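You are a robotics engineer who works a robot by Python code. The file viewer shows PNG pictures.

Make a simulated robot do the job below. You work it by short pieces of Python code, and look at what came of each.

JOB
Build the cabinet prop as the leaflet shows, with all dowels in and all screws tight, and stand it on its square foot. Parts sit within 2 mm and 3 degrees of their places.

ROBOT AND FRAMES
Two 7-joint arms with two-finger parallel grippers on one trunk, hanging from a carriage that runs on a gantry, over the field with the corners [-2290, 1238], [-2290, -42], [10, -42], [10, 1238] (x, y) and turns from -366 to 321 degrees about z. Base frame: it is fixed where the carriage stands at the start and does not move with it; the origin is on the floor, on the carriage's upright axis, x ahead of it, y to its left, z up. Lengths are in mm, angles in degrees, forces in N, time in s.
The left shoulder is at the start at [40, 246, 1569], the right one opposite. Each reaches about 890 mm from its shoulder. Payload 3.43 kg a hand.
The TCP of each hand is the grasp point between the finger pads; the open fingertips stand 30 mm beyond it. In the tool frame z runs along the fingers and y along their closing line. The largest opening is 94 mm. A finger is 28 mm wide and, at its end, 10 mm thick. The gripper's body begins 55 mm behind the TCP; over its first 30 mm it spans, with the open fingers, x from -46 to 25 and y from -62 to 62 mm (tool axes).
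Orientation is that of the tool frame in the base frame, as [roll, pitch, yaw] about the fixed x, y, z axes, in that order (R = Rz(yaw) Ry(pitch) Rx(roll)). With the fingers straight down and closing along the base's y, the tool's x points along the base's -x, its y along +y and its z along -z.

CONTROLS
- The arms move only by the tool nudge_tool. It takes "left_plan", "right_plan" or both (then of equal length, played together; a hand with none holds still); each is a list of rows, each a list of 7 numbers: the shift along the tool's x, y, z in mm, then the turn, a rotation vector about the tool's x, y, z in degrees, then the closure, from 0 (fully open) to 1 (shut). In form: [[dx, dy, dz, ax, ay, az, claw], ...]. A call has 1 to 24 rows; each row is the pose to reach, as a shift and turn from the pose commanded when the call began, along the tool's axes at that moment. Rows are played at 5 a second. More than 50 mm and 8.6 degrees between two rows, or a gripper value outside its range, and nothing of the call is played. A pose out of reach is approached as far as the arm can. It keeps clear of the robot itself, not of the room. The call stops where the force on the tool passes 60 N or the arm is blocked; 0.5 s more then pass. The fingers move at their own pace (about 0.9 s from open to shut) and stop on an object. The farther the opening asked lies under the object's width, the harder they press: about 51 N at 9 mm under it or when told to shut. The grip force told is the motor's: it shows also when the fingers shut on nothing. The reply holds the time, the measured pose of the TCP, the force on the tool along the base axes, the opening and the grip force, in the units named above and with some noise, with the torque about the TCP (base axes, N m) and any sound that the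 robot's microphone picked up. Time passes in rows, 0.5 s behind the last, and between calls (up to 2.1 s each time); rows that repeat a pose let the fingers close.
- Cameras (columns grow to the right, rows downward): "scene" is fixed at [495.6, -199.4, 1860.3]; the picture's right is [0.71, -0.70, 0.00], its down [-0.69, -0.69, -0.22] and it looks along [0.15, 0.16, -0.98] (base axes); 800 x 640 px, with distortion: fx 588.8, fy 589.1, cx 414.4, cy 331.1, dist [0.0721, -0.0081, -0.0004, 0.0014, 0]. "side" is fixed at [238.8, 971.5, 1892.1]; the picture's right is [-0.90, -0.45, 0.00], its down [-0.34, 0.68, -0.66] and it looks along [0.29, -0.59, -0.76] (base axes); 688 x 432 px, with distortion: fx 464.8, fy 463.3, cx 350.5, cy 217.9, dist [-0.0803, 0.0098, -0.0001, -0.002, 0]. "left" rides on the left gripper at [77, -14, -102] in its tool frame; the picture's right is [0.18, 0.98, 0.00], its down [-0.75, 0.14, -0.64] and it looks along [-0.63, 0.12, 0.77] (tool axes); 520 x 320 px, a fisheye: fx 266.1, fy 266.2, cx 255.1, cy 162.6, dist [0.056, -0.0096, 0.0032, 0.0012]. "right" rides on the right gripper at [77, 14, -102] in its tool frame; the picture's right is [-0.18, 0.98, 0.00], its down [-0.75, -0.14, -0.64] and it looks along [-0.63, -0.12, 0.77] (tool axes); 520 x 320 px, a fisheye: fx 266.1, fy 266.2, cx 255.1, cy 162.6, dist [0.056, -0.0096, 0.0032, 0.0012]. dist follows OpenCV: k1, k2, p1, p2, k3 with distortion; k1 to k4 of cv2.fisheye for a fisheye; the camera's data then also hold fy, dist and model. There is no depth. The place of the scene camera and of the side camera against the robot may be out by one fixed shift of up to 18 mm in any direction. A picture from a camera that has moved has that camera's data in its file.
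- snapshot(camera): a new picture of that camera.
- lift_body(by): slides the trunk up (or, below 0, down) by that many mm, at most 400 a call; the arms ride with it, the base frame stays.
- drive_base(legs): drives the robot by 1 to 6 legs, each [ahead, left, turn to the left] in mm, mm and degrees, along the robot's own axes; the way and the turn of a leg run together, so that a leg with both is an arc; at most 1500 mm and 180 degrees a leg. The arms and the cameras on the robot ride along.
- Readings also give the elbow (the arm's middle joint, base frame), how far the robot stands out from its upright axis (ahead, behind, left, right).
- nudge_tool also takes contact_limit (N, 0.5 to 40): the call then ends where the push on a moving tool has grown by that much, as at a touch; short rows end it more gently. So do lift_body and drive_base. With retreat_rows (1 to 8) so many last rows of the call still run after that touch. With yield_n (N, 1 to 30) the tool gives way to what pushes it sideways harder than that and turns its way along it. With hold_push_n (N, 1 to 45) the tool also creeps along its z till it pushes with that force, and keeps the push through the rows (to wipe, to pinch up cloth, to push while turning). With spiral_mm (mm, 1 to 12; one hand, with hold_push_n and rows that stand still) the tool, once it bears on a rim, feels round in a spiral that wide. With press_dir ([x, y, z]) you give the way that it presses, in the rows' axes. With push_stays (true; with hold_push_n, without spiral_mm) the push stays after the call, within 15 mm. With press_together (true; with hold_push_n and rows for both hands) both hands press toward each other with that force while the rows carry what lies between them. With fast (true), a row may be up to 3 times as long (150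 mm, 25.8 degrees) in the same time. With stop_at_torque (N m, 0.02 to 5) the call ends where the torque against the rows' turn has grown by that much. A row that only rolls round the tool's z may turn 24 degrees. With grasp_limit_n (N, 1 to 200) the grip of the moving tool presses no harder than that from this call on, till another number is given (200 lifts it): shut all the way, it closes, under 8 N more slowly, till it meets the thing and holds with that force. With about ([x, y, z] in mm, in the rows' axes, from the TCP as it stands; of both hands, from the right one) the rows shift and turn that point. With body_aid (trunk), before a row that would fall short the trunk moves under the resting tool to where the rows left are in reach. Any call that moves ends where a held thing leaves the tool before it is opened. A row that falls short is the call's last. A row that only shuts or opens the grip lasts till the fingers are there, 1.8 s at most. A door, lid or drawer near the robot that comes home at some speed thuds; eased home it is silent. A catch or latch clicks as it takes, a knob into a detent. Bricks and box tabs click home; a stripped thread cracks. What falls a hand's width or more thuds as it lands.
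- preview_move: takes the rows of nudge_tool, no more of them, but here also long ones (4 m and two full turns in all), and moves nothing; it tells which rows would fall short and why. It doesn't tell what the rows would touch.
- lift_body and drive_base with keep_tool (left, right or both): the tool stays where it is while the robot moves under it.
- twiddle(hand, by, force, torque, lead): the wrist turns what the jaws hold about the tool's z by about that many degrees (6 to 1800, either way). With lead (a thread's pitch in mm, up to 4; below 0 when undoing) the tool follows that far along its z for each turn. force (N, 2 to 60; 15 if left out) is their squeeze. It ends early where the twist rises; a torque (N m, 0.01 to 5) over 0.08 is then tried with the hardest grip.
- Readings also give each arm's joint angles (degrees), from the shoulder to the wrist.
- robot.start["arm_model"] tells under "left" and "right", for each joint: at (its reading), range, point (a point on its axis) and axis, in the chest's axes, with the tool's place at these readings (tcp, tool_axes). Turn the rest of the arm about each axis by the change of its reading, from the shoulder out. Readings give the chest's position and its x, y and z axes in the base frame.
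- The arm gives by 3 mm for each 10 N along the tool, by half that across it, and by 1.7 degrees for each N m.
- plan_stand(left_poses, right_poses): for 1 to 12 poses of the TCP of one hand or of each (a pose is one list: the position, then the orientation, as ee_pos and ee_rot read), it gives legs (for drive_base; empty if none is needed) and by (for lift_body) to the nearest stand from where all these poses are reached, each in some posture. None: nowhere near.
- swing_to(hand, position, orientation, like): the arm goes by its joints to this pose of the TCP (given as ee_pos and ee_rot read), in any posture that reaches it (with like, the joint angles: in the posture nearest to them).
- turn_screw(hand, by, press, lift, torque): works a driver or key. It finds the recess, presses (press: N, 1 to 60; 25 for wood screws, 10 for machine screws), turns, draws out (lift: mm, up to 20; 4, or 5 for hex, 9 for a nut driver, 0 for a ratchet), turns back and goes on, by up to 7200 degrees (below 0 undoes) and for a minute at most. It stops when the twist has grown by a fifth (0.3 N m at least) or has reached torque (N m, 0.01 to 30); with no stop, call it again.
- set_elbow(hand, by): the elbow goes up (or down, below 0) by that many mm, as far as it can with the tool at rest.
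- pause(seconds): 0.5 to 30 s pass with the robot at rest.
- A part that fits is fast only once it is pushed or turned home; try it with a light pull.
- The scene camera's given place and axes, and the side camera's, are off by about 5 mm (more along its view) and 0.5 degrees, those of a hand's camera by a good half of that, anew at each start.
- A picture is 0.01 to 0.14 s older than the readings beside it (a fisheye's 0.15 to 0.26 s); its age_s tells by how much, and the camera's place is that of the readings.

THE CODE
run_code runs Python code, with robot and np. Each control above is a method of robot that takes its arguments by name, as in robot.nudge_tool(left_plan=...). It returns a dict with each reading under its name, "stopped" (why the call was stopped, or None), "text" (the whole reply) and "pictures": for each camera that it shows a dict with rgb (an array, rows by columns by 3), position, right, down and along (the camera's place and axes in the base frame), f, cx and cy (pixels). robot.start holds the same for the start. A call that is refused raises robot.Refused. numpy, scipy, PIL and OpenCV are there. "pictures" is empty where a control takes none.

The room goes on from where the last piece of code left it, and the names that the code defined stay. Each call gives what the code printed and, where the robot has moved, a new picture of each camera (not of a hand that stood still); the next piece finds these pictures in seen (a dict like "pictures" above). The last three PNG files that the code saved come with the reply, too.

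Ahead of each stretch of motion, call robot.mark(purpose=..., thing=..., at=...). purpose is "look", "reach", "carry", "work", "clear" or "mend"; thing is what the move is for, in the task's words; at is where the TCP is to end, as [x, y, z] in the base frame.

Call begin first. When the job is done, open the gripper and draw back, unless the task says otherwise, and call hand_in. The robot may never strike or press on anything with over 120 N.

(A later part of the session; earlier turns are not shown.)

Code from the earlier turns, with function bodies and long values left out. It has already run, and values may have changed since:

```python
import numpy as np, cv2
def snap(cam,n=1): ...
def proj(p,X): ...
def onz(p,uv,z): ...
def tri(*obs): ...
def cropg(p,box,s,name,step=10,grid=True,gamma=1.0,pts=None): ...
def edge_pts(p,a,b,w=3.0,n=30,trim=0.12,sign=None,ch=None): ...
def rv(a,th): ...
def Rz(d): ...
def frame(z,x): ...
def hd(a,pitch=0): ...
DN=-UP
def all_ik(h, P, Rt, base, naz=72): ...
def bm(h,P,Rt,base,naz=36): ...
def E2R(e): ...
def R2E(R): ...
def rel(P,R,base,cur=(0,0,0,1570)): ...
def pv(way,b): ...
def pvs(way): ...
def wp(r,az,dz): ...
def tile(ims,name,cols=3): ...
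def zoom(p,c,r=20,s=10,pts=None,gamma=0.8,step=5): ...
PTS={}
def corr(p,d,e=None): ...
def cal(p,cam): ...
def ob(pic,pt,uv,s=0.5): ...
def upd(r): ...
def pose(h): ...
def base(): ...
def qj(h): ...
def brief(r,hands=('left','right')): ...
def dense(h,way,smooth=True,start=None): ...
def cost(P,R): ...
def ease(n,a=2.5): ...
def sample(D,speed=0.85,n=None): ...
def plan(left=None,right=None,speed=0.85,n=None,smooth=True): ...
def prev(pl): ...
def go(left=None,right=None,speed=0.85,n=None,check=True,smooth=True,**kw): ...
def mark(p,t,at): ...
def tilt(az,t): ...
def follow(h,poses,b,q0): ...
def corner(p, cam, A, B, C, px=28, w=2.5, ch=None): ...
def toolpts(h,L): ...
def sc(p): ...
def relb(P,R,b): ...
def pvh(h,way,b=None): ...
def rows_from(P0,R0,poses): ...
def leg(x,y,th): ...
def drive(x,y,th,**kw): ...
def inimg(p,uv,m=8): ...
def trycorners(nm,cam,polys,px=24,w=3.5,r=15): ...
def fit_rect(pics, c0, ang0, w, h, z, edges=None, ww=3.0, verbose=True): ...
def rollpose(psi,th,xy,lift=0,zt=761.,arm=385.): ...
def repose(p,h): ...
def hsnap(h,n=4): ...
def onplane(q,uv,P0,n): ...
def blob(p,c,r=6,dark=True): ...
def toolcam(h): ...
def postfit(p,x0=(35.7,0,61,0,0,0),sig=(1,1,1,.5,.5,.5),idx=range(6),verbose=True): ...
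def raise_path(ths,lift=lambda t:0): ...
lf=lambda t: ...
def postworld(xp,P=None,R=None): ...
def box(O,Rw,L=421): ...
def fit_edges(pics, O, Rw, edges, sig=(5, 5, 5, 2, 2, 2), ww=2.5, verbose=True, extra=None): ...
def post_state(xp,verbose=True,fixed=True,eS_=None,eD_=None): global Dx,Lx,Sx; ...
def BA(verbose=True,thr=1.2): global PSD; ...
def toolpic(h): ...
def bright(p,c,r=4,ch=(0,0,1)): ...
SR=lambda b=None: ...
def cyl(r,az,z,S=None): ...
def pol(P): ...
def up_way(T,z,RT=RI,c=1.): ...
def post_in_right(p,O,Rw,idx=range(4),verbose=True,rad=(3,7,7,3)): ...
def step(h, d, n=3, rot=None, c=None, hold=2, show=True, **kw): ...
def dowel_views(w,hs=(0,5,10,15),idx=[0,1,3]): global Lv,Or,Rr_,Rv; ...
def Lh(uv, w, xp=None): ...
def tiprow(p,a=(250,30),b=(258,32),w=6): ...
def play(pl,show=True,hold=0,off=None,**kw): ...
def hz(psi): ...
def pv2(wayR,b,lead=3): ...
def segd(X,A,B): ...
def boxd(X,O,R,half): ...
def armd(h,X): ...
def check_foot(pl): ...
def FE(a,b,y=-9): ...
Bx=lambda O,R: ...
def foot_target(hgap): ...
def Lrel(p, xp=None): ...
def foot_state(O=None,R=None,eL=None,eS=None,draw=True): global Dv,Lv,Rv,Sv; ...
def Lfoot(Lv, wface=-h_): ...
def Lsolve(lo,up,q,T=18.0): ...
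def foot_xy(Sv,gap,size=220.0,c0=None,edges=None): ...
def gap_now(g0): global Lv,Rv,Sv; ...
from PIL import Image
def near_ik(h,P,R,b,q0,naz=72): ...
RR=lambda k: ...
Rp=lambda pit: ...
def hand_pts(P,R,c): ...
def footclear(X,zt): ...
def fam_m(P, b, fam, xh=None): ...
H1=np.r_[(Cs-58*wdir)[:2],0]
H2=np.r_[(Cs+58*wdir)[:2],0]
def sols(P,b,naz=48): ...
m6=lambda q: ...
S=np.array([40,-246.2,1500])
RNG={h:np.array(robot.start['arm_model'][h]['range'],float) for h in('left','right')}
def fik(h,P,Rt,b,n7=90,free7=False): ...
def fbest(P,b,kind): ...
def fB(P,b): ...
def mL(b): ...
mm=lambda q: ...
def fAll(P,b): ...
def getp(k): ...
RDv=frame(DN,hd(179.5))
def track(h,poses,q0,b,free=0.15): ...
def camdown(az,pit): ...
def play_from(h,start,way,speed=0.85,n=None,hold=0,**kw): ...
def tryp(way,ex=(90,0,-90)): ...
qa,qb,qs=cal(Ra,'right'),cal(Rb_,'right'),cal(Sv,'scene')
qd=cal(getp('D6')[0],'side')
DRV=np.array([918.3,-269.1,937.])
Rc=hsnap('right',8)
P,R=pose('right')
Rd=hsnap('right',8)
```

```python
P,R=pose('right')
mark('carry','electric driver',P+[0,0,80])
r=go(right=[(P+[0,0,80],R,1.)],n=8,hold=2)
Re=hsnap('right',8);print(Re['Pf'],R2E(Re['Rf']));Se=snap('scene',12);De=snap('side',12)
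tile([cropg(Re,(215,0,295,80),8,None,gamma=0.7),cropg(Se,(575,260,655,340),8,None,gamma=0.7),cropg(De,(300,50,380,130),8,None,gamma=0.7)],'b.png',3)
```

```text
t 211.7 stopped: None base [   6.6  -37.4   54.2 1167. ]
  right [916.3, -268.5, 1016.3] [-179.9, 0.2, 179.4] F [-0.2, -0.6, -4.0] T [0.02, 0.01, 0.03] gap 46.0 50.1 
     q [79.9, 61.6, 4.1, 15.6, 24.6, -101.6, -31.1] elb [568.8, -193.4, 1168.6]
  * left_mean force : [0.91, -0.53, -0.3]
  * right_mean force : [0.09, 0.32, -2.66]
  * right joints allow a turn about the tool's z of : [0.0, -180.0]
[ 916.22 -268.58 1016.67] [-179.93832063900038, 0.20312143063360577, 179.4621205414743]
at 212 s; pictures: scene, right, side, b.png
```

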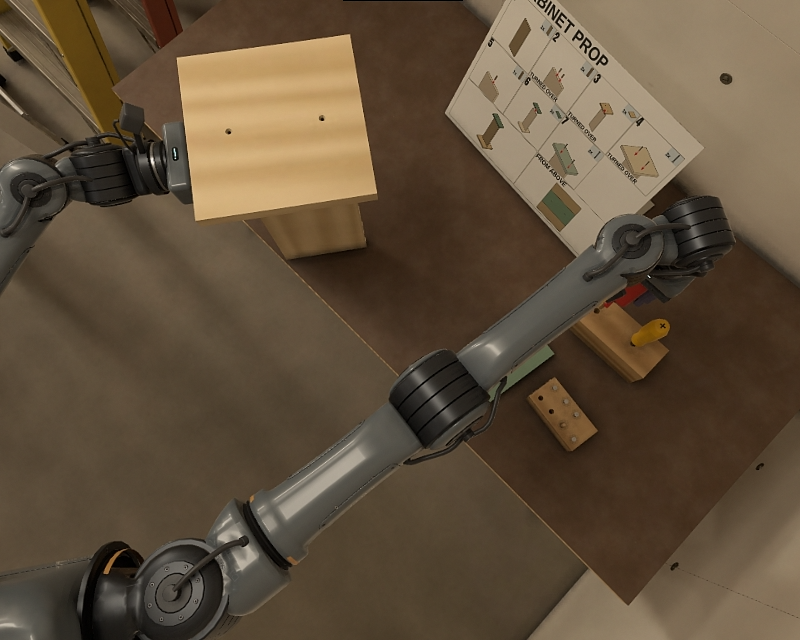

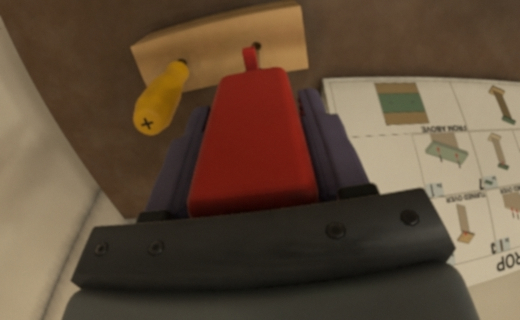

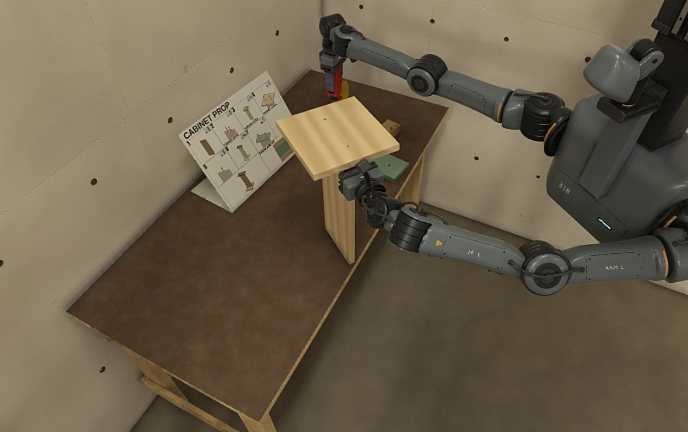

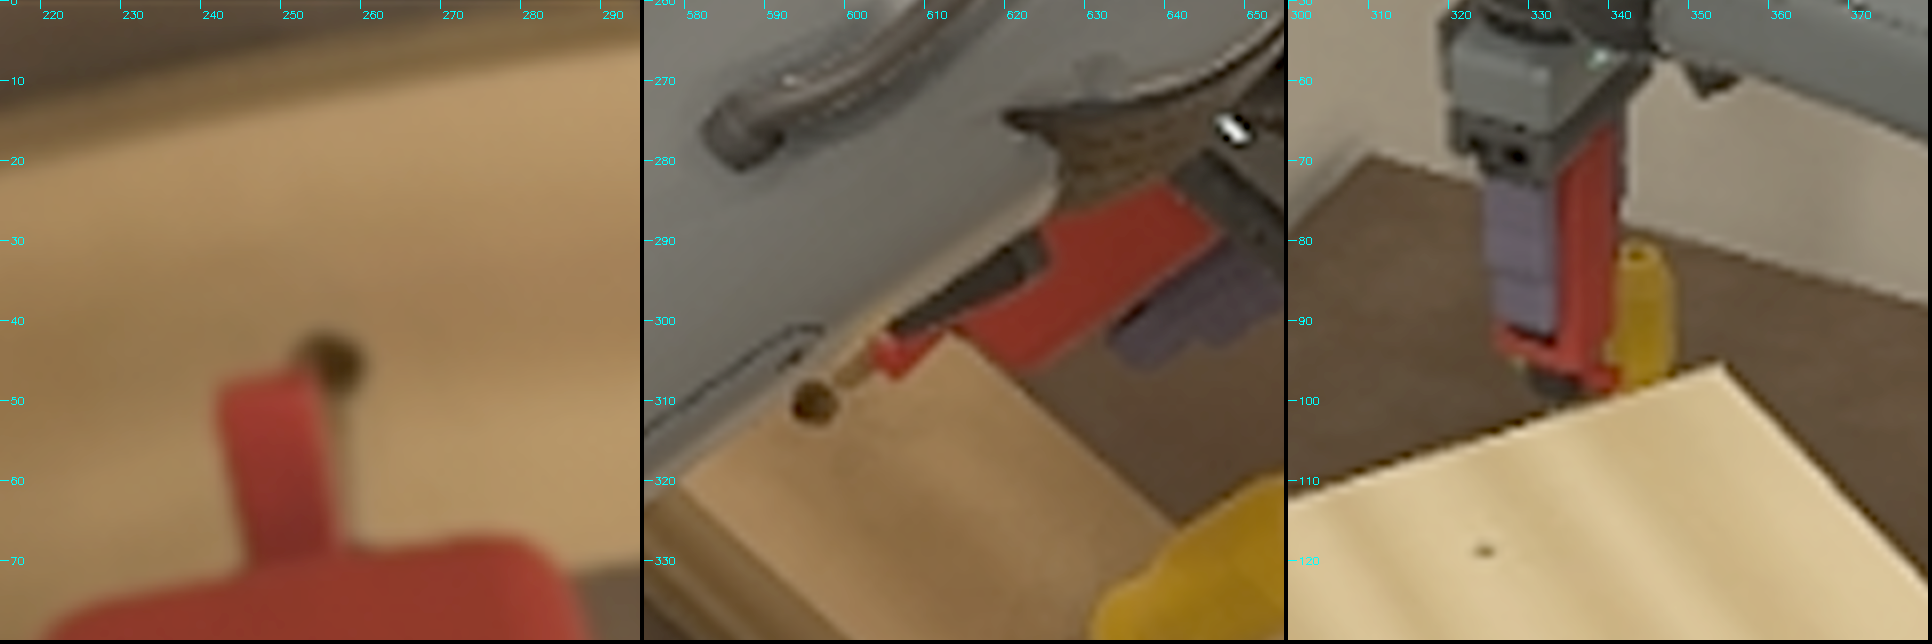

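```python
qs=cal(Se,'scene');qe=cal(Re,'right')
print('hole',onz(qs,np.array([(596.2,310.3)]),830.2),onz(qe,np.array([(255.8,45.8)]),830.2))
for z in (830,840,845,850,860): print(z,proj(qs,[[918.5,-269,z]]),proj(qe,[[918.5,-269,z]]))
Ld=174
def cm(P,b):
    q=fAll(P,b)['C'];return q
res=[]
for th in (10,15,20,25,30):
  for y in (-42,-20,0,20,40,60,80,120):
   for x in (10,0,-10,-20,-30,-45):
    for z in (1560,1580,1600,1620):
        b=(x,y,th,z);l=mL(b)
        if l<5: continue
        res.append((b,round(l),[round(min(mm(cm(H+[0,0,zz],b)) for zz in (1199+Ld,1250+Ld))) for H in(H1,H2)]))
for r_ in sorted(res,key=lambda r:-min(r[1]/2,*r[2])-0.01*sum(r[2]))[:16]: print(r_)
```

```text
hole [[ 918.61 -269.24  830.2 ]] [[ 917.74 -269.26  830.2 ]]
830 [[596.02 310.28]] [[256.18  46.38]]
840 [[597.74 308.89]] [[256.2   48.94]]
845 [[598.61 308.18]] [[256.22  50.28]]
850 [[599.49 307.47]] [[256.23  51.67]]
860 [[601.28 306.03]] [[256.26  54.6 ]]
((10, -42, 25, 1580), 13, [6, 12])
((-20, 80, 15, 1580), 29, [5, 14])
((0, 60, 15, 1620), 26, [5, 13])
((0, 0, 20, 1600), 19, [5, 13])
((0, -42, 25, 1560), 22, [5, 13])
((-10, 20, 20, 1560), 31, [5, 12])
((-10, -20, 25, 1560), 14, [5, 12])
((-20, 80, 15, 1600), 24, [4, 14])
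((0, 0, 20, 1580), 31, [4, 12])
((-10, 40, 20, 1580), 25, [4, 11])
((0, 40, 15, 1620), 26, [4, 10])
((0, 60, 15, 1600), 31, [3, 13])
((10, 40, 15, 1620), 31, [3, 12])
((-10, 60, 15, 1620), 18, [3, 12])
((0, 0, 20, 1560), 35, [3, 12])
((0, 40, 15, 1560), 40, [3, 10])
at 212 s; pictures: none, as the robot has not moved
```

```python
Ld=172
def lim(q): 
    m=np.minimum(q[:6]-RNG['right'][:6,0],RNG['right'][:6,1]-q[:6]);return '%2d(j%d)'%(m.min(),m.argmin()+1)
def Cbest(P,b):
    s=fik('right',P,frame(DN,hd(b[2])),b,720,True);s=s[s[:,5]<0]
    return s[s[:,7].argmax()] if len(s) else None
b=(0,0,0,1500)
for dz in (-160,-210):
  print('dz',dz,list(range(640,706,10)))
  for az in (0,5,10,15,20,25):
    print('  az',az,[ (lambda q:lim(q) if q is not None else '   .  ')(Cbest(S+r_*hd(az)+[0,0,dz],b)) for r_ in range(640,706,10)])
res=[]
for th in (10,15,20,25,30):
  for y in range(-42,200,20):
   for x in range(10,-90,-15):
    for z in (1540,1580,1620):
        b=(x,y,th,z);sh=np.array([x,y,0])+Rz(th)@[40,-246.2,0];r1=np.linalg.norm((H1-sh)[:2])
        if not 660<r1<700: continue
        l=mL(b)
        if l<5: continue
        res.append((b,round(r1),round(l),round(min(mm(cm(H1+[0,0,zz],b)) for zz in (1199+Ld,1250+Ld)))))
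for r_ in sorted(res,key=lambda r:-min(r[2],r[3]))[:10]: print(r_)
```

```text
dz -160 [640, 650, 660, 670, 680, 690, 700]
  az 0 [' 1(j4)', ' 5(j6)', ' 7(j6)', ' 9(j6)', '11(j6)', '13(j6)', '14(j6)']
  az 5 [' 1(j4)', ' 5(j6)', ' 7(j6)', ' 9(j6)', '11(j6)', '13(j6)', '14(j6)']
  az 10 [' 1(j4)', ' 5(j6)', ' 7(j6)', ' 9(j6)', '11(j6)', '13(j6)', '13(j2)']
  az 15 [' 1(j4)', ' 5(j6)', ' 7(j6)', ' 9(j6)', '11(j2)', '10(j2)', ' 9(j2)']
  az 20 [' 1(j4)', ' 5(j6)', ' 7(j6)', ' 7(j2)', ' 6(j2)', ' 5(j2)', ' 4(j2)']
  az 25 [' 1(j4)', ' 3(j2)', ' 3(j4)', ' 3(j4)', ' 2(j2)', ' 1(j2)', '   .  ']
dz -210 [640, 650, 660, 670, 680, 690, 700]
  az 0 [' 2(j5)', ' 9(j5)', '12(j6)', '14(j6)', '15(j4)', '16(j6)', '17(j6)']
  az 5 [' 2(j5)', ' 9(j5)', '12(j6)', '14(j6)', '15(j4)', '16(j6)', '17(j6)']
  az 10 [' 2(j5)', ' 9(j5)', '12(j6)', '14(j6)', '15(j4)', '15(j2)', '14(j2)']
  az 15 [' 2(j5)', ' 9(j5)', '12(j6)', '12(j2)', '12(j2)', '11(j2)', ' 9(j4)']
  az 20 [' 2(j5)', ' 8(j2)', ' 8(j2)', ' 8(j2)', ' 7(j2)', ' 6(j2)', ' 4(j2)']
  az 25 [' 2(j5)', ' 3(j2)', ' 4(j2)', ' 3(j2)', ' 2(j2)', ' 1(j2)', '   .  ']
((-65, 138, 10, 1580), 679, 14, 9)
((-65, 138, 10, 1540), 679, 28, 8)
((-80, 138, 10, 1540), 692, 24, 8)
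((-65, 78, 15, 1540), 688, 24, 8)
((-65, 98, 15, 1540), 677, 23, 8)
((-35, 18, 20, 1540), 677, 28, 8)
((-50, 18, 20, 1540), 689, 18, 8)
((-50, 118, 10, 1540), 676, 34, 7)
((-65, 118, 10, 1580), 689, 18, 7)
((-50, 138, 10, 1580), 666, 24, 7)
at 212 s; pictures: none, as the robot has not moved
```

```python
def mC(P,R,b):
    s=fik('right',P,R,b,240);s=s[(s[:,5]<0)&(s[:,1]<100)&(np.abs(s[:,2])<100)];return int(s[:,7].max()) if len(s) else -1
for T in ([850,-275,1016],[835,-285,1016],[860,-280,1016],[880,-280,1016]):
  for t in (0,10,15,20,25):
    R=tilt(-5,t);print(T,t,[mC(T,R,(8,-38,th,1167)) for th in (54,48,42,36,30,24.5)],[mC(T,R,(8,-38,24.5,z)) for z in (1250,1330,1400)])
print([ (z,[mC([769,-313,803+Ld+d],frame(DN,hd(175)),(8,-38,24.5,z)) for d in (0,60)]) for z in (1300,1340,1380,1420,1450)])
```

```text
[850, -275, 1016] 0 [-1, 0, 0, 8, 11, -1] [-1, -1, -1]
[850, -275, 1016] 10 [-1, -1, -1, 2, 14, 19] [25, 30, 19]
[850, -275, 1016] 15 [-1, 0, 2, 4, 10, 20] [27, 34, 33]
[850, -275, 1016] 20 [4, 4, 5, 7, 10, 18] [27, 38, 41]
[850, -275, 1016] 25 [12, 12, 12, 12, 13, 19] [30, 40, 46]
[835, -285, 1016] 0 [-1, -1, 0, 1, 9, 11] [17, 16, -1]
[835, -285, 1016] 10 [-1, -1, -1, -1, 4, 17] [23, 30, 33]
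[835, -285, 1016] 15 [-1, -1, 0, 2, 5, 12] [22, 33, 38]
[835, -285, 1016] 20 [5, 5, 3, 5, 8, 11] [23, 34, 43]
[835, -285, 1016] 25 [14, 13, 13, 12, 12, 14] [26, 37, 47]
[860, -280, 1016] 0 [-1, -1, 8, 11, 13, -1] [-1, -1, -1]
[860, -280, 1016] 10 [-1, -1, 1, 9, 17, 19] [25, 27, -1]
[860, -280, 1016] 15 [0, 2, 4, 6, 16, 23] [29, 34, 25]
[860, -280, 1016] 20 [3, 5, 6, 9, 15, 22] [31, 38, 36]
[860, -280, 1016] 25 [12, 12, 11, 12, 16, 23] [32, 42, 44]
[880, -280, 1016] 0 [8, 9, 10, 13, -1, -1] [-1, -1, -1]
[880, -280, 1016] 10 [1, 4, 13, 18, 19, 11] [-1, -1, -1]
[880, -280, 1016] 15 [3, 5, 8, 17, 23, 24] [29, 22, -1]
[880, -280, 1016] 20 [6, 8, 10, 16, 23, 28] [33, 35, 17]
[880, -280, 1016] 25 [12, 12, 13, 17, 24, 30] [38, 41, 32]
[(1300, [12, 1]), (1340, [21, 7]), (1380, [29, 16]), (1420, [31, 25]), (1450, [31, 30])]
at 212 s; pictures: none, as the robot has not moved
```

```python
Ttr=np.array([865,-275,1024.]);Rtr=tilt(-3,25)
print([mC(Ttr,Rtr,(8,-38,th,1167)) for th in (54,48,42,36,30,24.5)],[mC(Ttr,Rtr,(8,-38,24.5,z)) for z in (1250,1330,1400,1440)])
mark('carry','electric driver',Ttr)
P,R=pose('right')
r=go(right=[(P+[-3,0,8],tilt(-1,3),1.),(Ttr,Rtr,1.)],n=8)
if r is not None and not r['stopped']:
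    r=drive(10,-42,24.5,keep_tool='both')
```

```text
[11, 10, 11, 12, 17, 24] [32, 42, 43, 34]
NOT MOVED: right hand would fall short: row 5, 6, 7, 8 (row 5: joint 5, 6 at its end (1 is at the shoulder); short by 4.0 mm and 1.0 degrees; another posture of the arm reaches the last pose; with body_aid the robot looks for a place from which the rows are in reach)
at 212 s; pictures: scene, side
```

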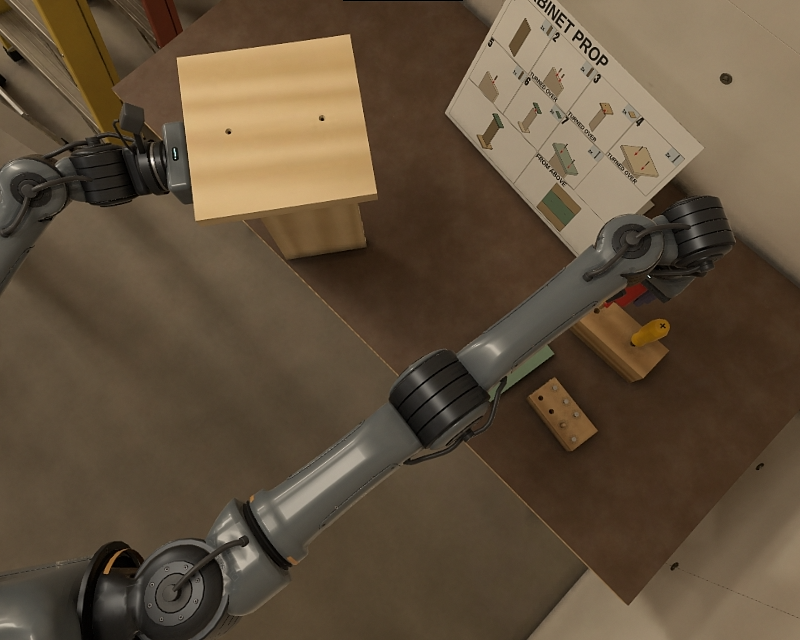

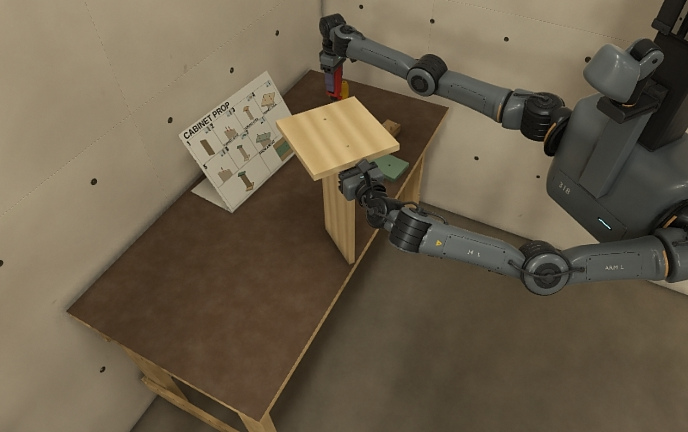

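```python
P,R=pose('right')
def tp(way):
    pl=plan(right=[w+(1.,) for w in way]);return len(pl['right']),prev(pl)[:120]
for nm,w in {
 'tilt first':[([916,-270,1020],tilt(-3,25)),([880,-275,1020],tilt(-3,25))],
 'tilt30':[([916,-270,1020],tilt(-3,30)),([880,-275,1020],tilt(-3,30))],
 '900':[([900,-275,1020],tilt(-3,25))],
 '900/35':[([900,-275,1020],tilt(-3,35))],
 'out':[([930,-270,1020],tilt(-3,15)),([900,-275,1020],tilt(-3,30))],
 'az-10':[([916,-270,1020],tilt(-10,20)),([885,-275,1020],tilt(-10,28))],
 'az-25':[([916,-270,1020],tilt(-25,20)),([885,-275,1020],tilt(-25,28))],
 'az+15':[([916,-270,1020],tilt(15,20)),([885,-275,1020],tilt(15,28))],
 'vert':[([885,-268,1016],R)],
 }.items(): print(nm,tp(w))
```

```text
tilt first (6, "right hand would fall short: row 6 (row 6: the arm would meet the robot's body; short by 5.0 mm and 0.0 degrees; another")
tilt30 (7, 'every row is in reach')
900 (6, 'every row is in reach')
900/35 (7, 'every row is in reach')
out (6, 'every row is in reach')
az-10 (6, "right hand would fall short: row 6 (row 6: the arm would meet the robot's body; short by 4.0 mm and 1.0 degrees; another")
az-25 (7, "right hand would fall short: row 6, 7 (row 6: the arm would meet the robot's body; short by 4.0 mm and 1.0 degrees; anot")
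az+15 (7, 'every row is in reach')
vert (1, 'every row is in reach')
at 212 s; pictures: scene, side
```

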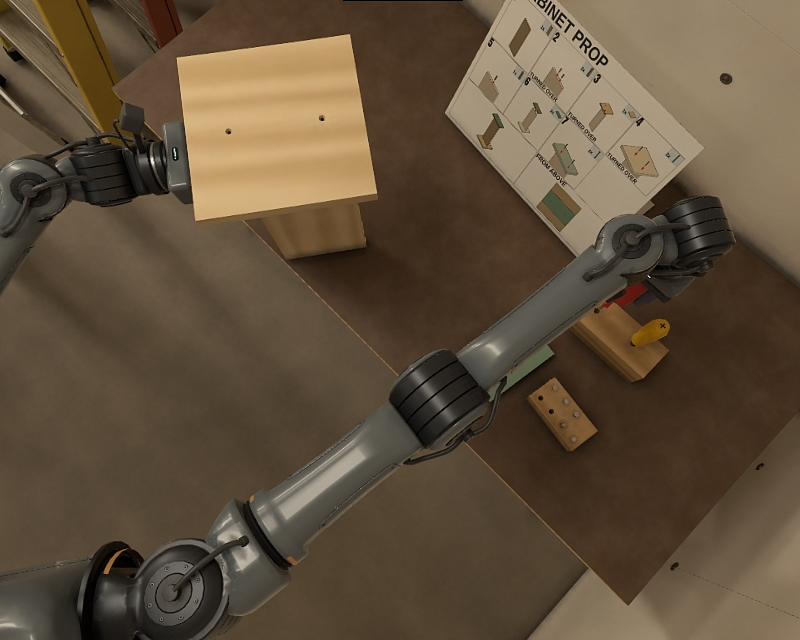

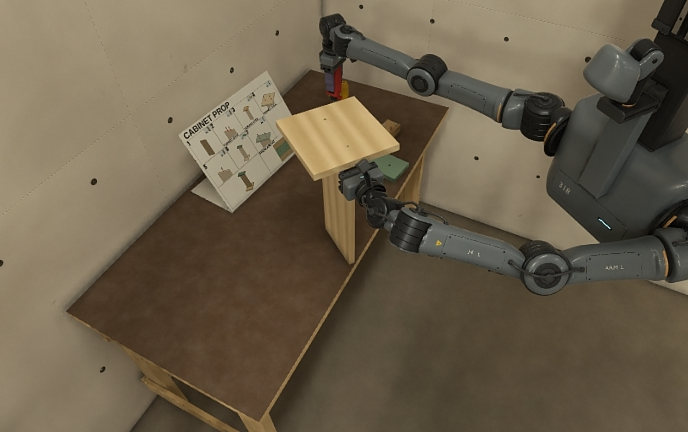

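```python
Ttr=np.array([882,-275,1020.]);Rtr=tilt(-3,30)
w=[([910,-270,1020],tilt(-3,22)),(Ttr,Rtr)];print(tp(w))
if 'every row' not in tp(w)[1]: w=[([916,-270,1020],tilt(-3,30)),(Ttr,Rtr)]
print([mC(Ttr,Rtr,(8,-38,th,1167)) for th in (54,48,42,36,30,24.5)],[mC(Ttr,Rtr,(8,-38,24.5,z)) for z in (1250,1330,1400,1440)])
mark('carry','electric driver',Ttr)
r=go(right=[x+(1.,) for x in w],n=8)
if r is not None and not r['stopped']:
    r=drive(10,-42,24.5,keep_tool='both')
```

```text
(6, 'every row is in reach')
[19, 19, 19, 20, 26, 31] [39, 46, 39, 29]
t 214.2 stopped: None base [   6.6  -37.4   54.2 1167.7]
  right [883.8, -275.0, 1020.1] [179.9, 29.5, 177.1] F [0.5, -0.6, -2.3] T [-0.01, 0.02, 0.01] gap 46.0 50.8 
     q [29.7, 55.5, 31.3, 66.5, 80.5, -109.2, -70.7] elb [530.2, -228.1, 1024.6]
  * right joints allow a turn about the tool's z of : [0.0, -220.0]
t 219.0 stopped: None base [  11.8  -36.6   24.7 1168.5]
  left [627.5, 215.1, 1143.7] [5.0, -89.1, 140.0] F [1.9, -0.3, 1.8] T [0.28, 0.25, 0.04] gap 22.4 50.5 
     q [51.2, 12.4, -23.7, 85.2, -46.2, -7.7, -132.2] elb [170.5, 371.5, 980.7]
  right [883.8, -273.1, 1020.8] [179.9, 29.9, 176.9] F [0.0, 0.5, -3.0] T [0.0, 0.04, 0.0] gap 46.0 50.5 
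     q [69.5, 17.4, 12.2, 44.5, 58.1, -80.3, -54.3] elb [479.4, -213.1, 1085.8]
at 219 s; pictures: scene, right, left, side
```

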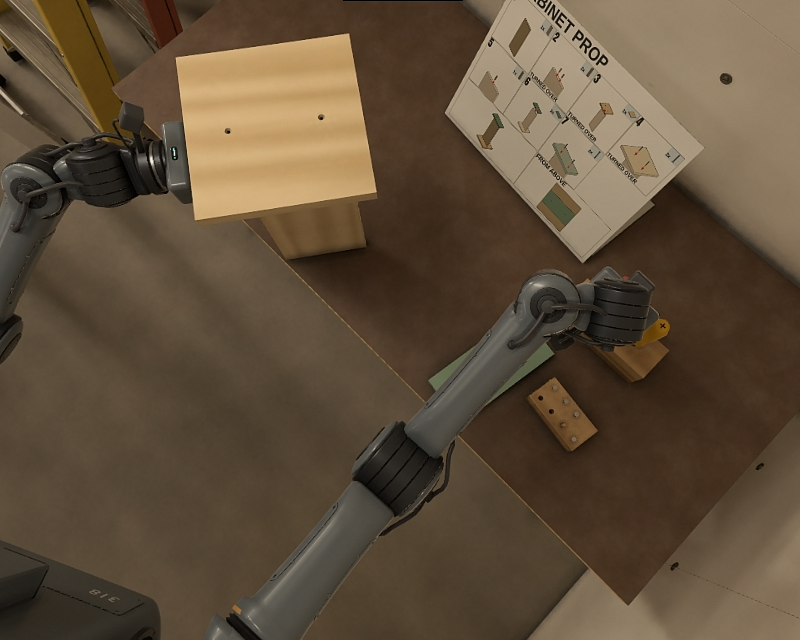

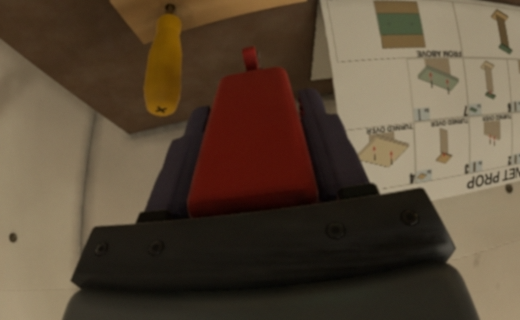

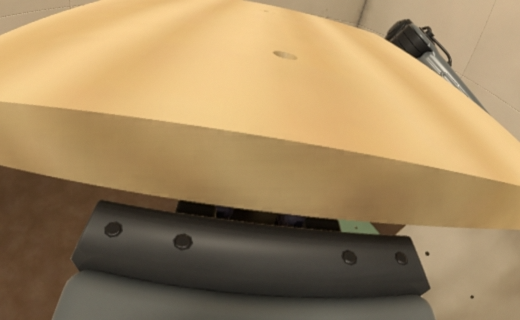

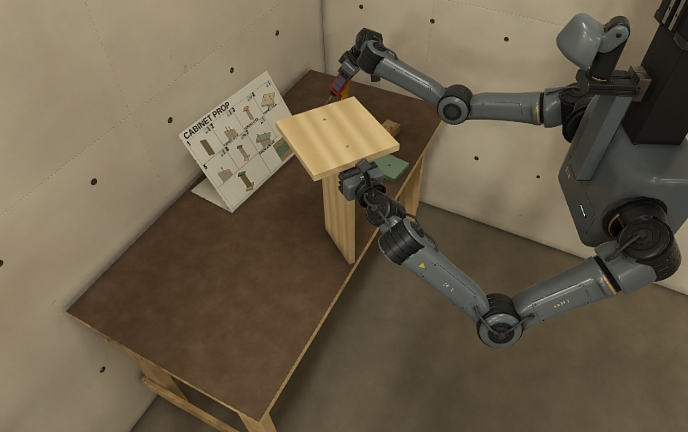

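```python
Rf=hsnap('right',24);Sf=snap('scene',24);Df=snap('side',24)
qt=toolcam('right');axp=proj(qt,[[-2.5,0,z] for z in (120,140,160,172)]);print(axp)
qd=cal(Df,'side');tipw=Rf['Pf']+Rf['Rf']@[-2.5,0,172]
tile([cropg(Rf,(232,30,282,80),12,None,gamma=0.5,step=5,pts=axp),cropg(Df,(310,70,360,120),12,None,gamma=0.6,step=5,pts=proj(qd,[tipw])),cropg(Sf,(522,372,602,452),7.5,None,gamma=0.8,pts=proj(cal(Sf,'scene'),[PTS[k] for k in('s1','s2','s3','s4','d3')]))],'b.png',3)
```

```text
[[256.84  68.01]
 [256.72  60.65]
 [256.63  54.31]
 [256.57  50.92]]
at 219 s; pictures: b.png
```

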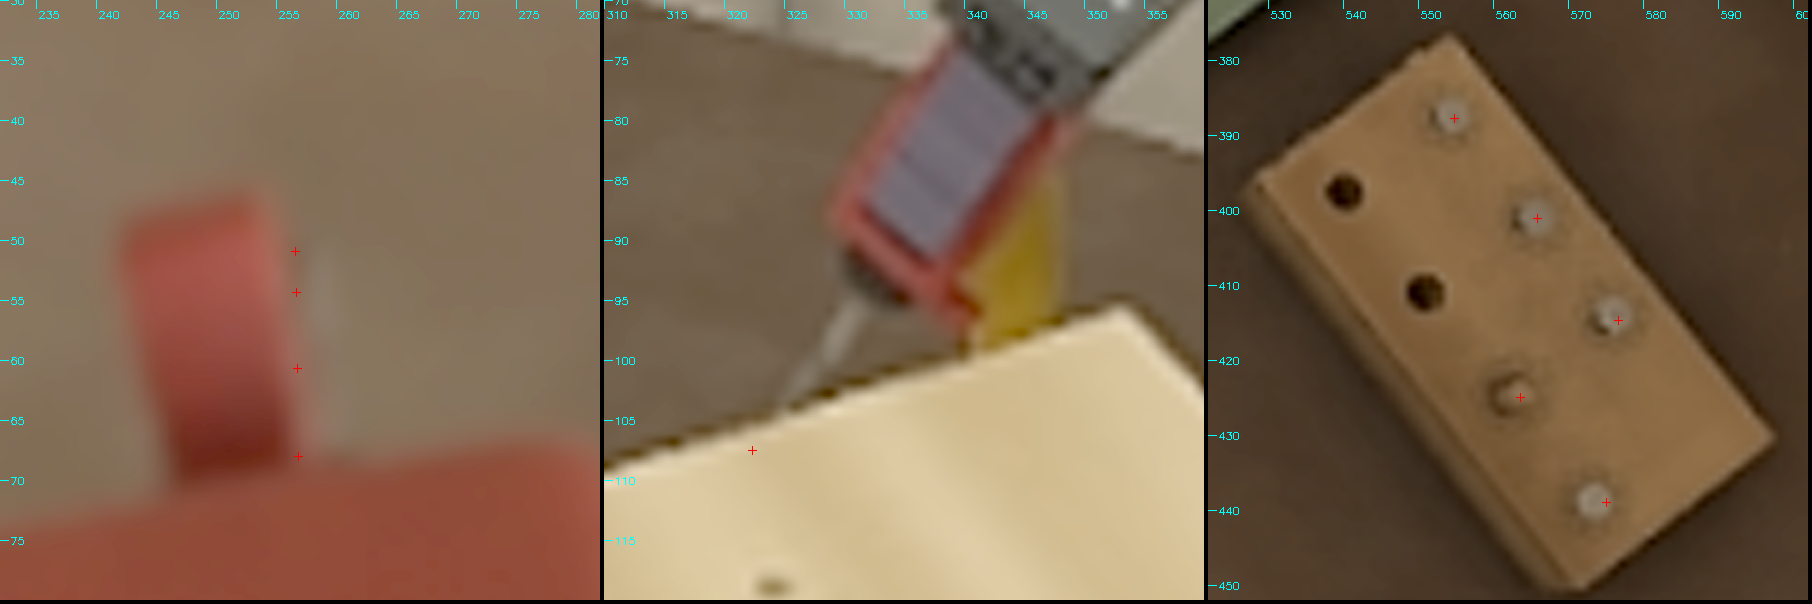

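```python
qs=cal(Sf,'scene');SC={}
for k,c in (('s1',(554.4,387.3)),('s2',(565.3,400.8)),('s3',(575.9,414.2)),('s4',(573.3,438.7))):
    uv=bright(Sf,c,r=5);SC[k]=onz(qs,uv[None],802.9)[0];print(k,np.round(uv,2),np.round(SC[k],1),np.round(SC[k]-PTS[k],1))
def drv_feat(p):
    bar=edge_pts(p,(243,47),(251,45.7),4,n=6,ch=(1,-1,0),sign=1).mean(0)
    bot=edge_pts(p,(228,72.5),(240,70.5),5,n=6,ch=(1,-1,0),sign=1).mean(0)
    bot2=edge_pts(p,(264,67),(275,66),5,n=6,ch=(1,-1,0),sign=1).mean(0)
    top=edge_pts(p,(205,198),(290,186),6,n=12,ch=(1,0,0),sign=-1).mean(0)
    lf=edge_pts(p,(218,85),(212,102),4,n=6,ch=(1,-1,0)).mean(0);rt=edge_pts(p,(285,73),(289,86),4,n=6,ch=(1,-1,0)).mean(0)
    return np.round(np.array([bar,bot,bot2,top,lf,rt]).ravel(),2)
for p in (Rc,Rd,Re,Rf): print(drv_feat(p))
for X in ([35,0,70],[19,0,60],[19,0,-46]):
    X=np.array(X,float);u=proj(qt,[X,X+[1,0,0],X+[0,0,1],X+[0,1,0]]);print(X,np.round(u[0],1),np.round(u[1:]-u[0],2).ravel())
print(Rc['Rf'].T@(np.array([918.3,-269.2,766])-Rc['Pf']),Rd['Rf'].T@(np.array([918.3,-269.2,766])-Rd['Pf']))
```

```text
s1 [554.77 386.9 ] [ 770.  -312.3  802.9] [ 1.   1.1 -0. ]
s2 [565.91 400.81] [ 765.4 -342.9  802.9] [ 0.5  0.3 -0. ]
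s3 [576.22 413.81] [ 761.1 -371.1  802.9] [ 0.5  1.5 -0. ]
s4 [573.51 438.78] [ 724.8 -396.7  802.9] [-1.8  2.  -0. ]
[246.77  44.92 233.93  71.07 269.34  64.69 247.83 194.36 213.95  93.13 287.23  79.43]
[247.12  47.1  234.32  73.45 269.58  67.37 247.92 194.96 215.43  93.65 287.55  79.33]
[247.16  47.31 234.39  73.86 269.62  67.83 247.92 194.99 215.18  93.57 288.18  79.14]
[247.2   47.56 234.34  73.57 269.57  67.29 247.95 195.15 215.4   93.64 288.48  79.04]
[35.  0. 70.] [246.2  40. ] [-0.32 -1.51  0.05 -0.38  1.58 -0.3 ]
[19.  0. 60.] [250.9  68.8] [-0.32 -1.49  0.02 -0.55  1.6  -0.29]
[ 19.   0. -46.] [246.1 198.8] [-0.73 -2.3   0.08 -2.53  3.38 -0.42]
[  1.51  -0.35 172.04] [ -1.03  -0.11 172.62]
at 219 s; pictures: none, as the robot has not moved
```

```python
TIP=np.array([-1.4,0,172.])
for k,c in (('d1',(540.2,397.5)),('d2',(550.9,410.9))):
    uv=bright(Sf,c,r=5,ch=(-1,-1,0));X=onz(qs,uv[None],795.5)[0];print(k,uv,np.round(X-PTS[k],1))
for k,c in (('s1',(554.4,387.3)),('s2',(565.3,400.8)),('s3',(575.9,414.2)),('s4',(573.3,438.7))): print(k,np.round(onz(qs,np.array([c]),802.9)[0],1))
mark('reach','screw',SC['s1']+[0,0,180])
r=upd(robot.lift_body(by=240,keep_tool='both'));brief(r)
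RS=frame(DN,hd(176))
T=SC['s1']+[0,0,22]-RS@TIP
way=[([810,-300,1025],tilt(-4,13),1.),(T,RS,1.)]
pl=plan(right=way,n=12);print([np.round(p+R_@TIP).tolist() for p,R_,c in pl['right']]);print(prev(pl))
```

```text
d1 [540.14 397.72] [  1.4   0.6 -13.6]
d2 [550.96 410.97] [  1.5   0.9 -13.6]
s1 [ 769.  -312.3  802.9]
s2 [ 764.7 -342.2  802.9]
s3 [ 760.1 -371.2  802.9]
s4 [ 724.7 -396.3  802.9]
t 223.0 stopped: None base [  11.8  -36.7   24.7 1407.4]
  left [627.3, 215.0, 1143.8] [-1.5, -88.5, 146.5] F [0.6, -0.5, 3.5] T [-0.18, -0.36, -0.03] gap 22.4 50.6 
     q [36.0, 11.5, -30.4, 68.0, -35.1, 12.5, -155.7] elb [119.7, 338.3, 1150.2]
  right [885.8, -274.0, 1021.4] [179.9, 30.0, 177.0] F [1.0, 0.0, -3.4] T [0.02, 0.07, -0.02] gap 46.0 50.3 
     q [56.6, 12.1, 38.4, 33.5, 31.9, -50.5, -42.5] elb [448.1, -210.1, 1249.1]
[[964.0, -280.0, 872.0], [946.0, -284.0, 870.0], [925.0, -289.0, 867.0], [904.0, -293.0, 864.0], [883.0, -297.0, 862.0], [863.0, -301.0, 859.0], [844.0, -304.0, 857.0], [826.0, -306.0, 852.0], [807.0, -308.0, 845.0], [790.0, -310.0, 836.0], [777.0, -312.0, 829.0], [770.0, -312.0, 825.0]]
every row is in reach
at 223 s; pictures: scene, left, side
```

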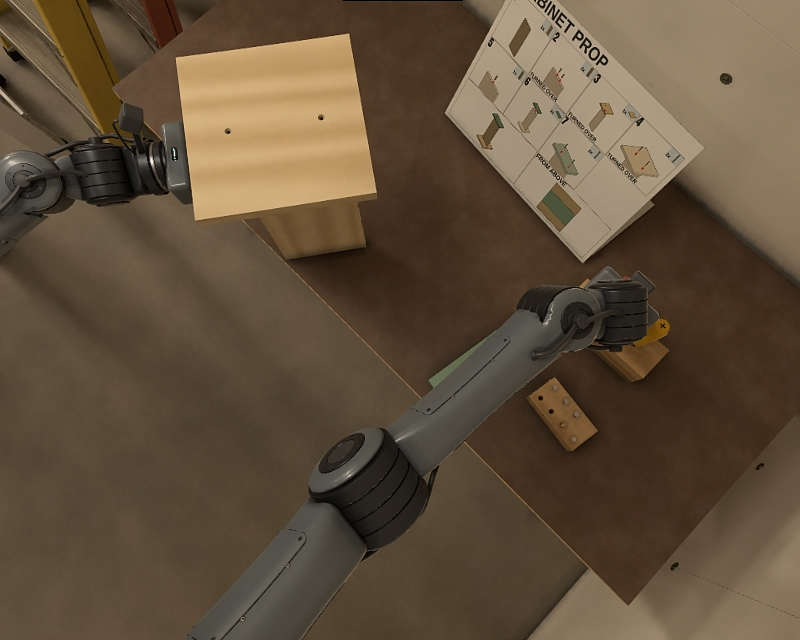

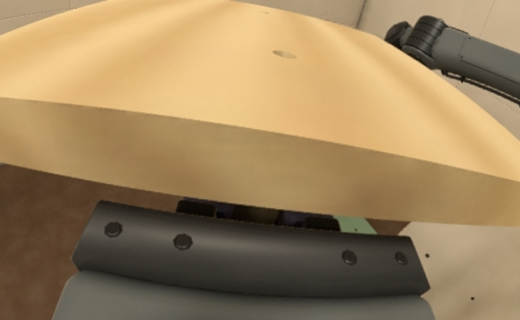

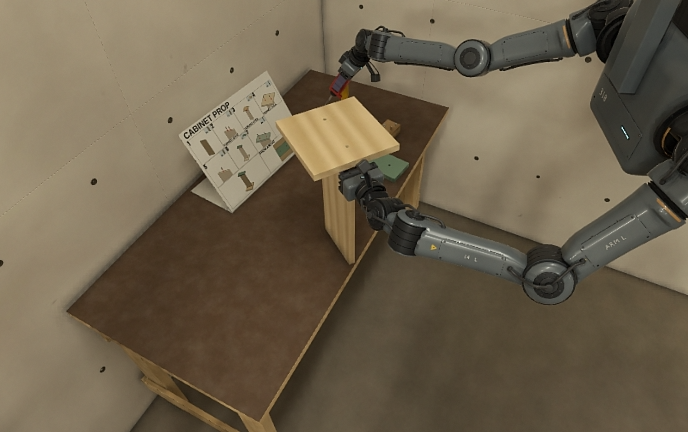

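```python
SC['s1']=np.array([769.6,-312.3,802.9]);T=SC['s1']+[0,0,22]-RS@TIP
r=go(right=[([810,-300,1025],tilt(-4,13),1.),(T,RS,1.)],n=11,hold=2)
Rg=hsnap('right',16);qg=cal(Rg,'right');print(Rg['Pf']+Rg['Rf']@TIP,R2E(Rg['Rf']))
Image.fromarray(cropg(Rg,(160,0,310,100),8,None,gamma=0.7,pts=proj(qg,[SC[k] for k in SC]+[Rg['Pf']+Rg['Rf']@TIP]))).save('b.png')
```

```text
t 226.4 stopped: None base [  11.8  -36.6   24.7 1407.9]
  right [766.5, -310.7, 997.3] [-179.8, 0.1, 176.2] F [0.5, 0.8, -4.1] T [0.01, 0.03, -0.03] gap 46.0 50.6 
     q [52.4, 18.6, 18.8, 32.7, 56.4, -85.0, -53.7] elb [441.7, -240.2, 1236.4]
  * left_mean force : [0.73, -0.52, -0.13]
  * right_mean force : [-0.23, 0.1, -3.31]
  * right joints allow a turn about the tool's z of : [240.0, -230.0]
[ 767.91 -311.14  825.29] [-179.80471582830916, 0.07104322726747388, 176.2129005944615]
at 226 s; pictures: scene, right, side, b.png
```

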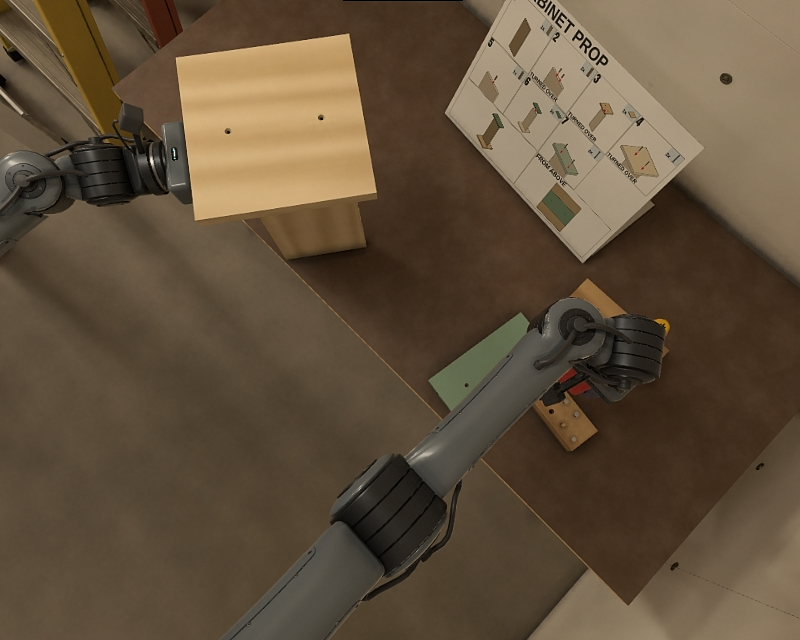

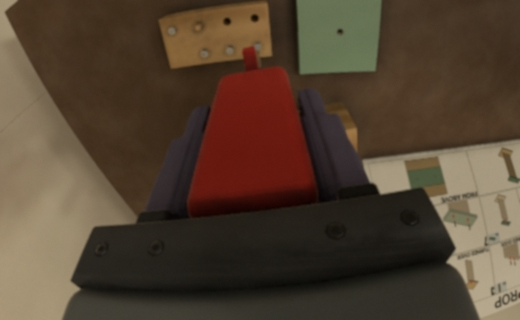

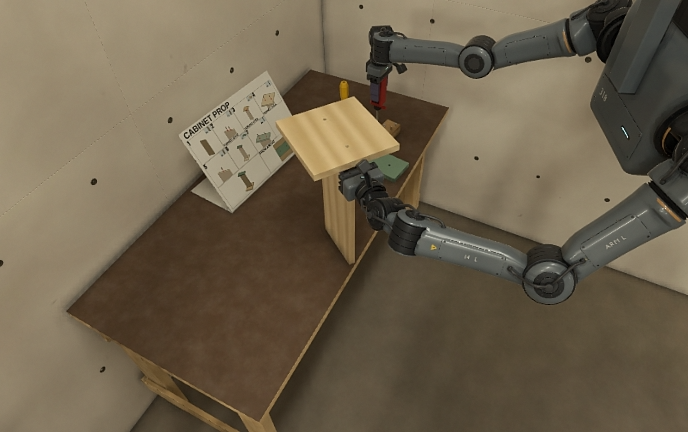

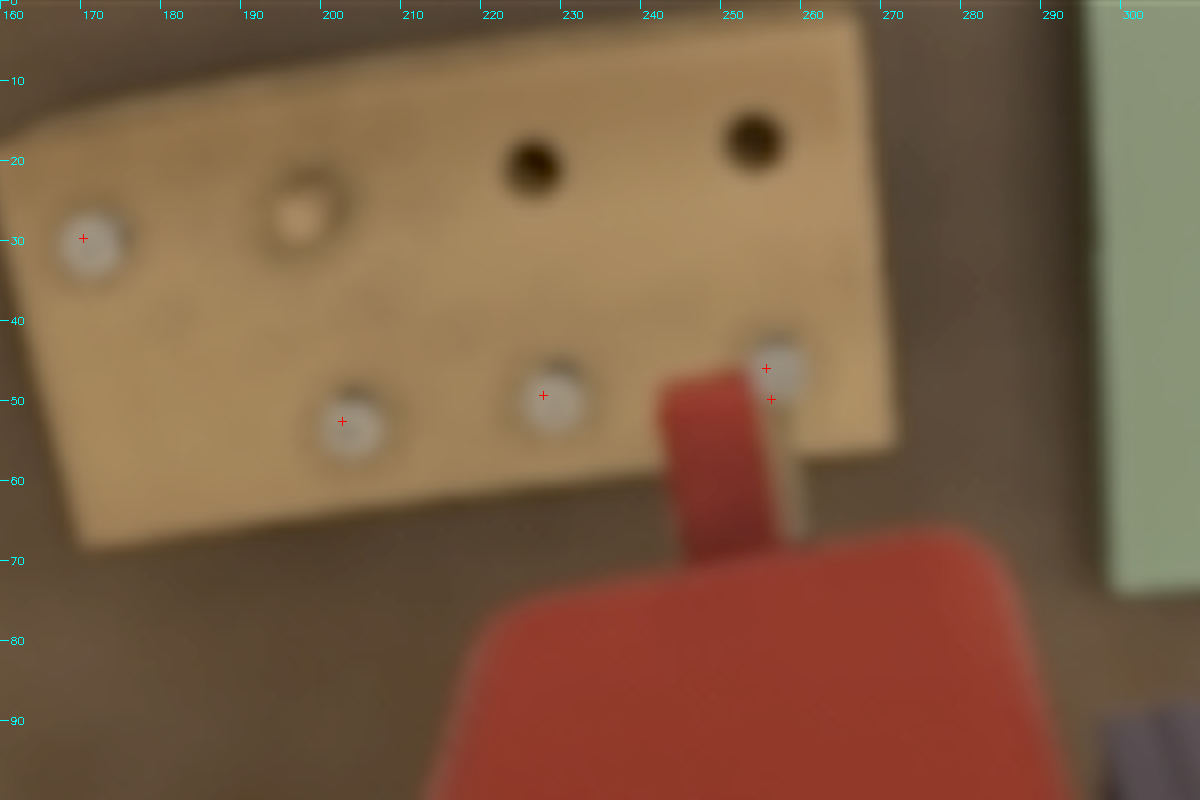

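```python
for k,c in (('s2',(229.2,50.3)),('s3',(204,53.6)),('s4',(171.4,30.5))):
    uv=bright(Rg,c,r=6);print(k,uv,np.round(onz(qg,uv[None],802.9)[0]-SC[k],1))
X=onz(qg,np.array([(256.9,46.1)]),802.9)[0];tip=Rg['Pf']+Rg['Rf']@TIP;d=X-tip;print(X,d)
mark('reach','screw',X+[0,0,178])
r=step('right',d+[0,0,6.5],n=3,hold=2)
Rh=hsnap('right',16);qh=cal(Rh,'right');tip=Rh['Pf']+Rh['Rf']@TIP;print(tip,R2E(Rh['Rf']))
for k,c in (('s2',None),('s3',None)):
    uv=bright(Rh,proj(qh,[SC[k]])[0]+[1,.5],r=6);print(k,uv,np.round(onz(qh,uv[None],802.9)[0]-SC[k],1))
Image.fromarray(cropg(Rh,(190,0,290,80),10,None,gamma=0.7,pts=proj(qh,[X,tip,np.r_[tip[:2],802.9]]))).save('b.png')
```

```text
s2 [229.11  50.39] [1.5 1.  0. ]
s3 [203.92  53.62] [1.4 0.9 0. ]
s4 [171.24  30.79] [1.4 0.5 0. ]
[ 770.08 -311.09  802.9 ] [  2.17   0.05 -22.39]
t 227.5 stopped: None base [  11.8  -36.6   24.7 1407.9]
  right [768.3, -311.2, 981.9] [-179.8, 0.1, 176.2] F [0.6, -0.2, -2.8] T [0.01, 0.0, -0.01] gap 46.0 50.8 
     q [52.9, 18.4, 21.7, 29.9, 52.0, -81.2, -50.6] elb [443.6, -237.6, 1238.2]
  * left_mean force : [0.6, -0.2, -0.37]
  * right_mean force : [0.05, 0.13, -3.29]
  * right joints allow a turn about the tool's z of : [230.0, -230.0]
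[ 769.81 -311.61  809.91] [-179.84782912852376, 0.0860707924714971, 176.20824706489876]
s2 [226.42  52.16] [ 0.5 -0.1  0. ]
s3 [199.91  55.65] [ 0.5 -0.3  0. ]
at 228 s; pictures: scene, right, side, b.png
```

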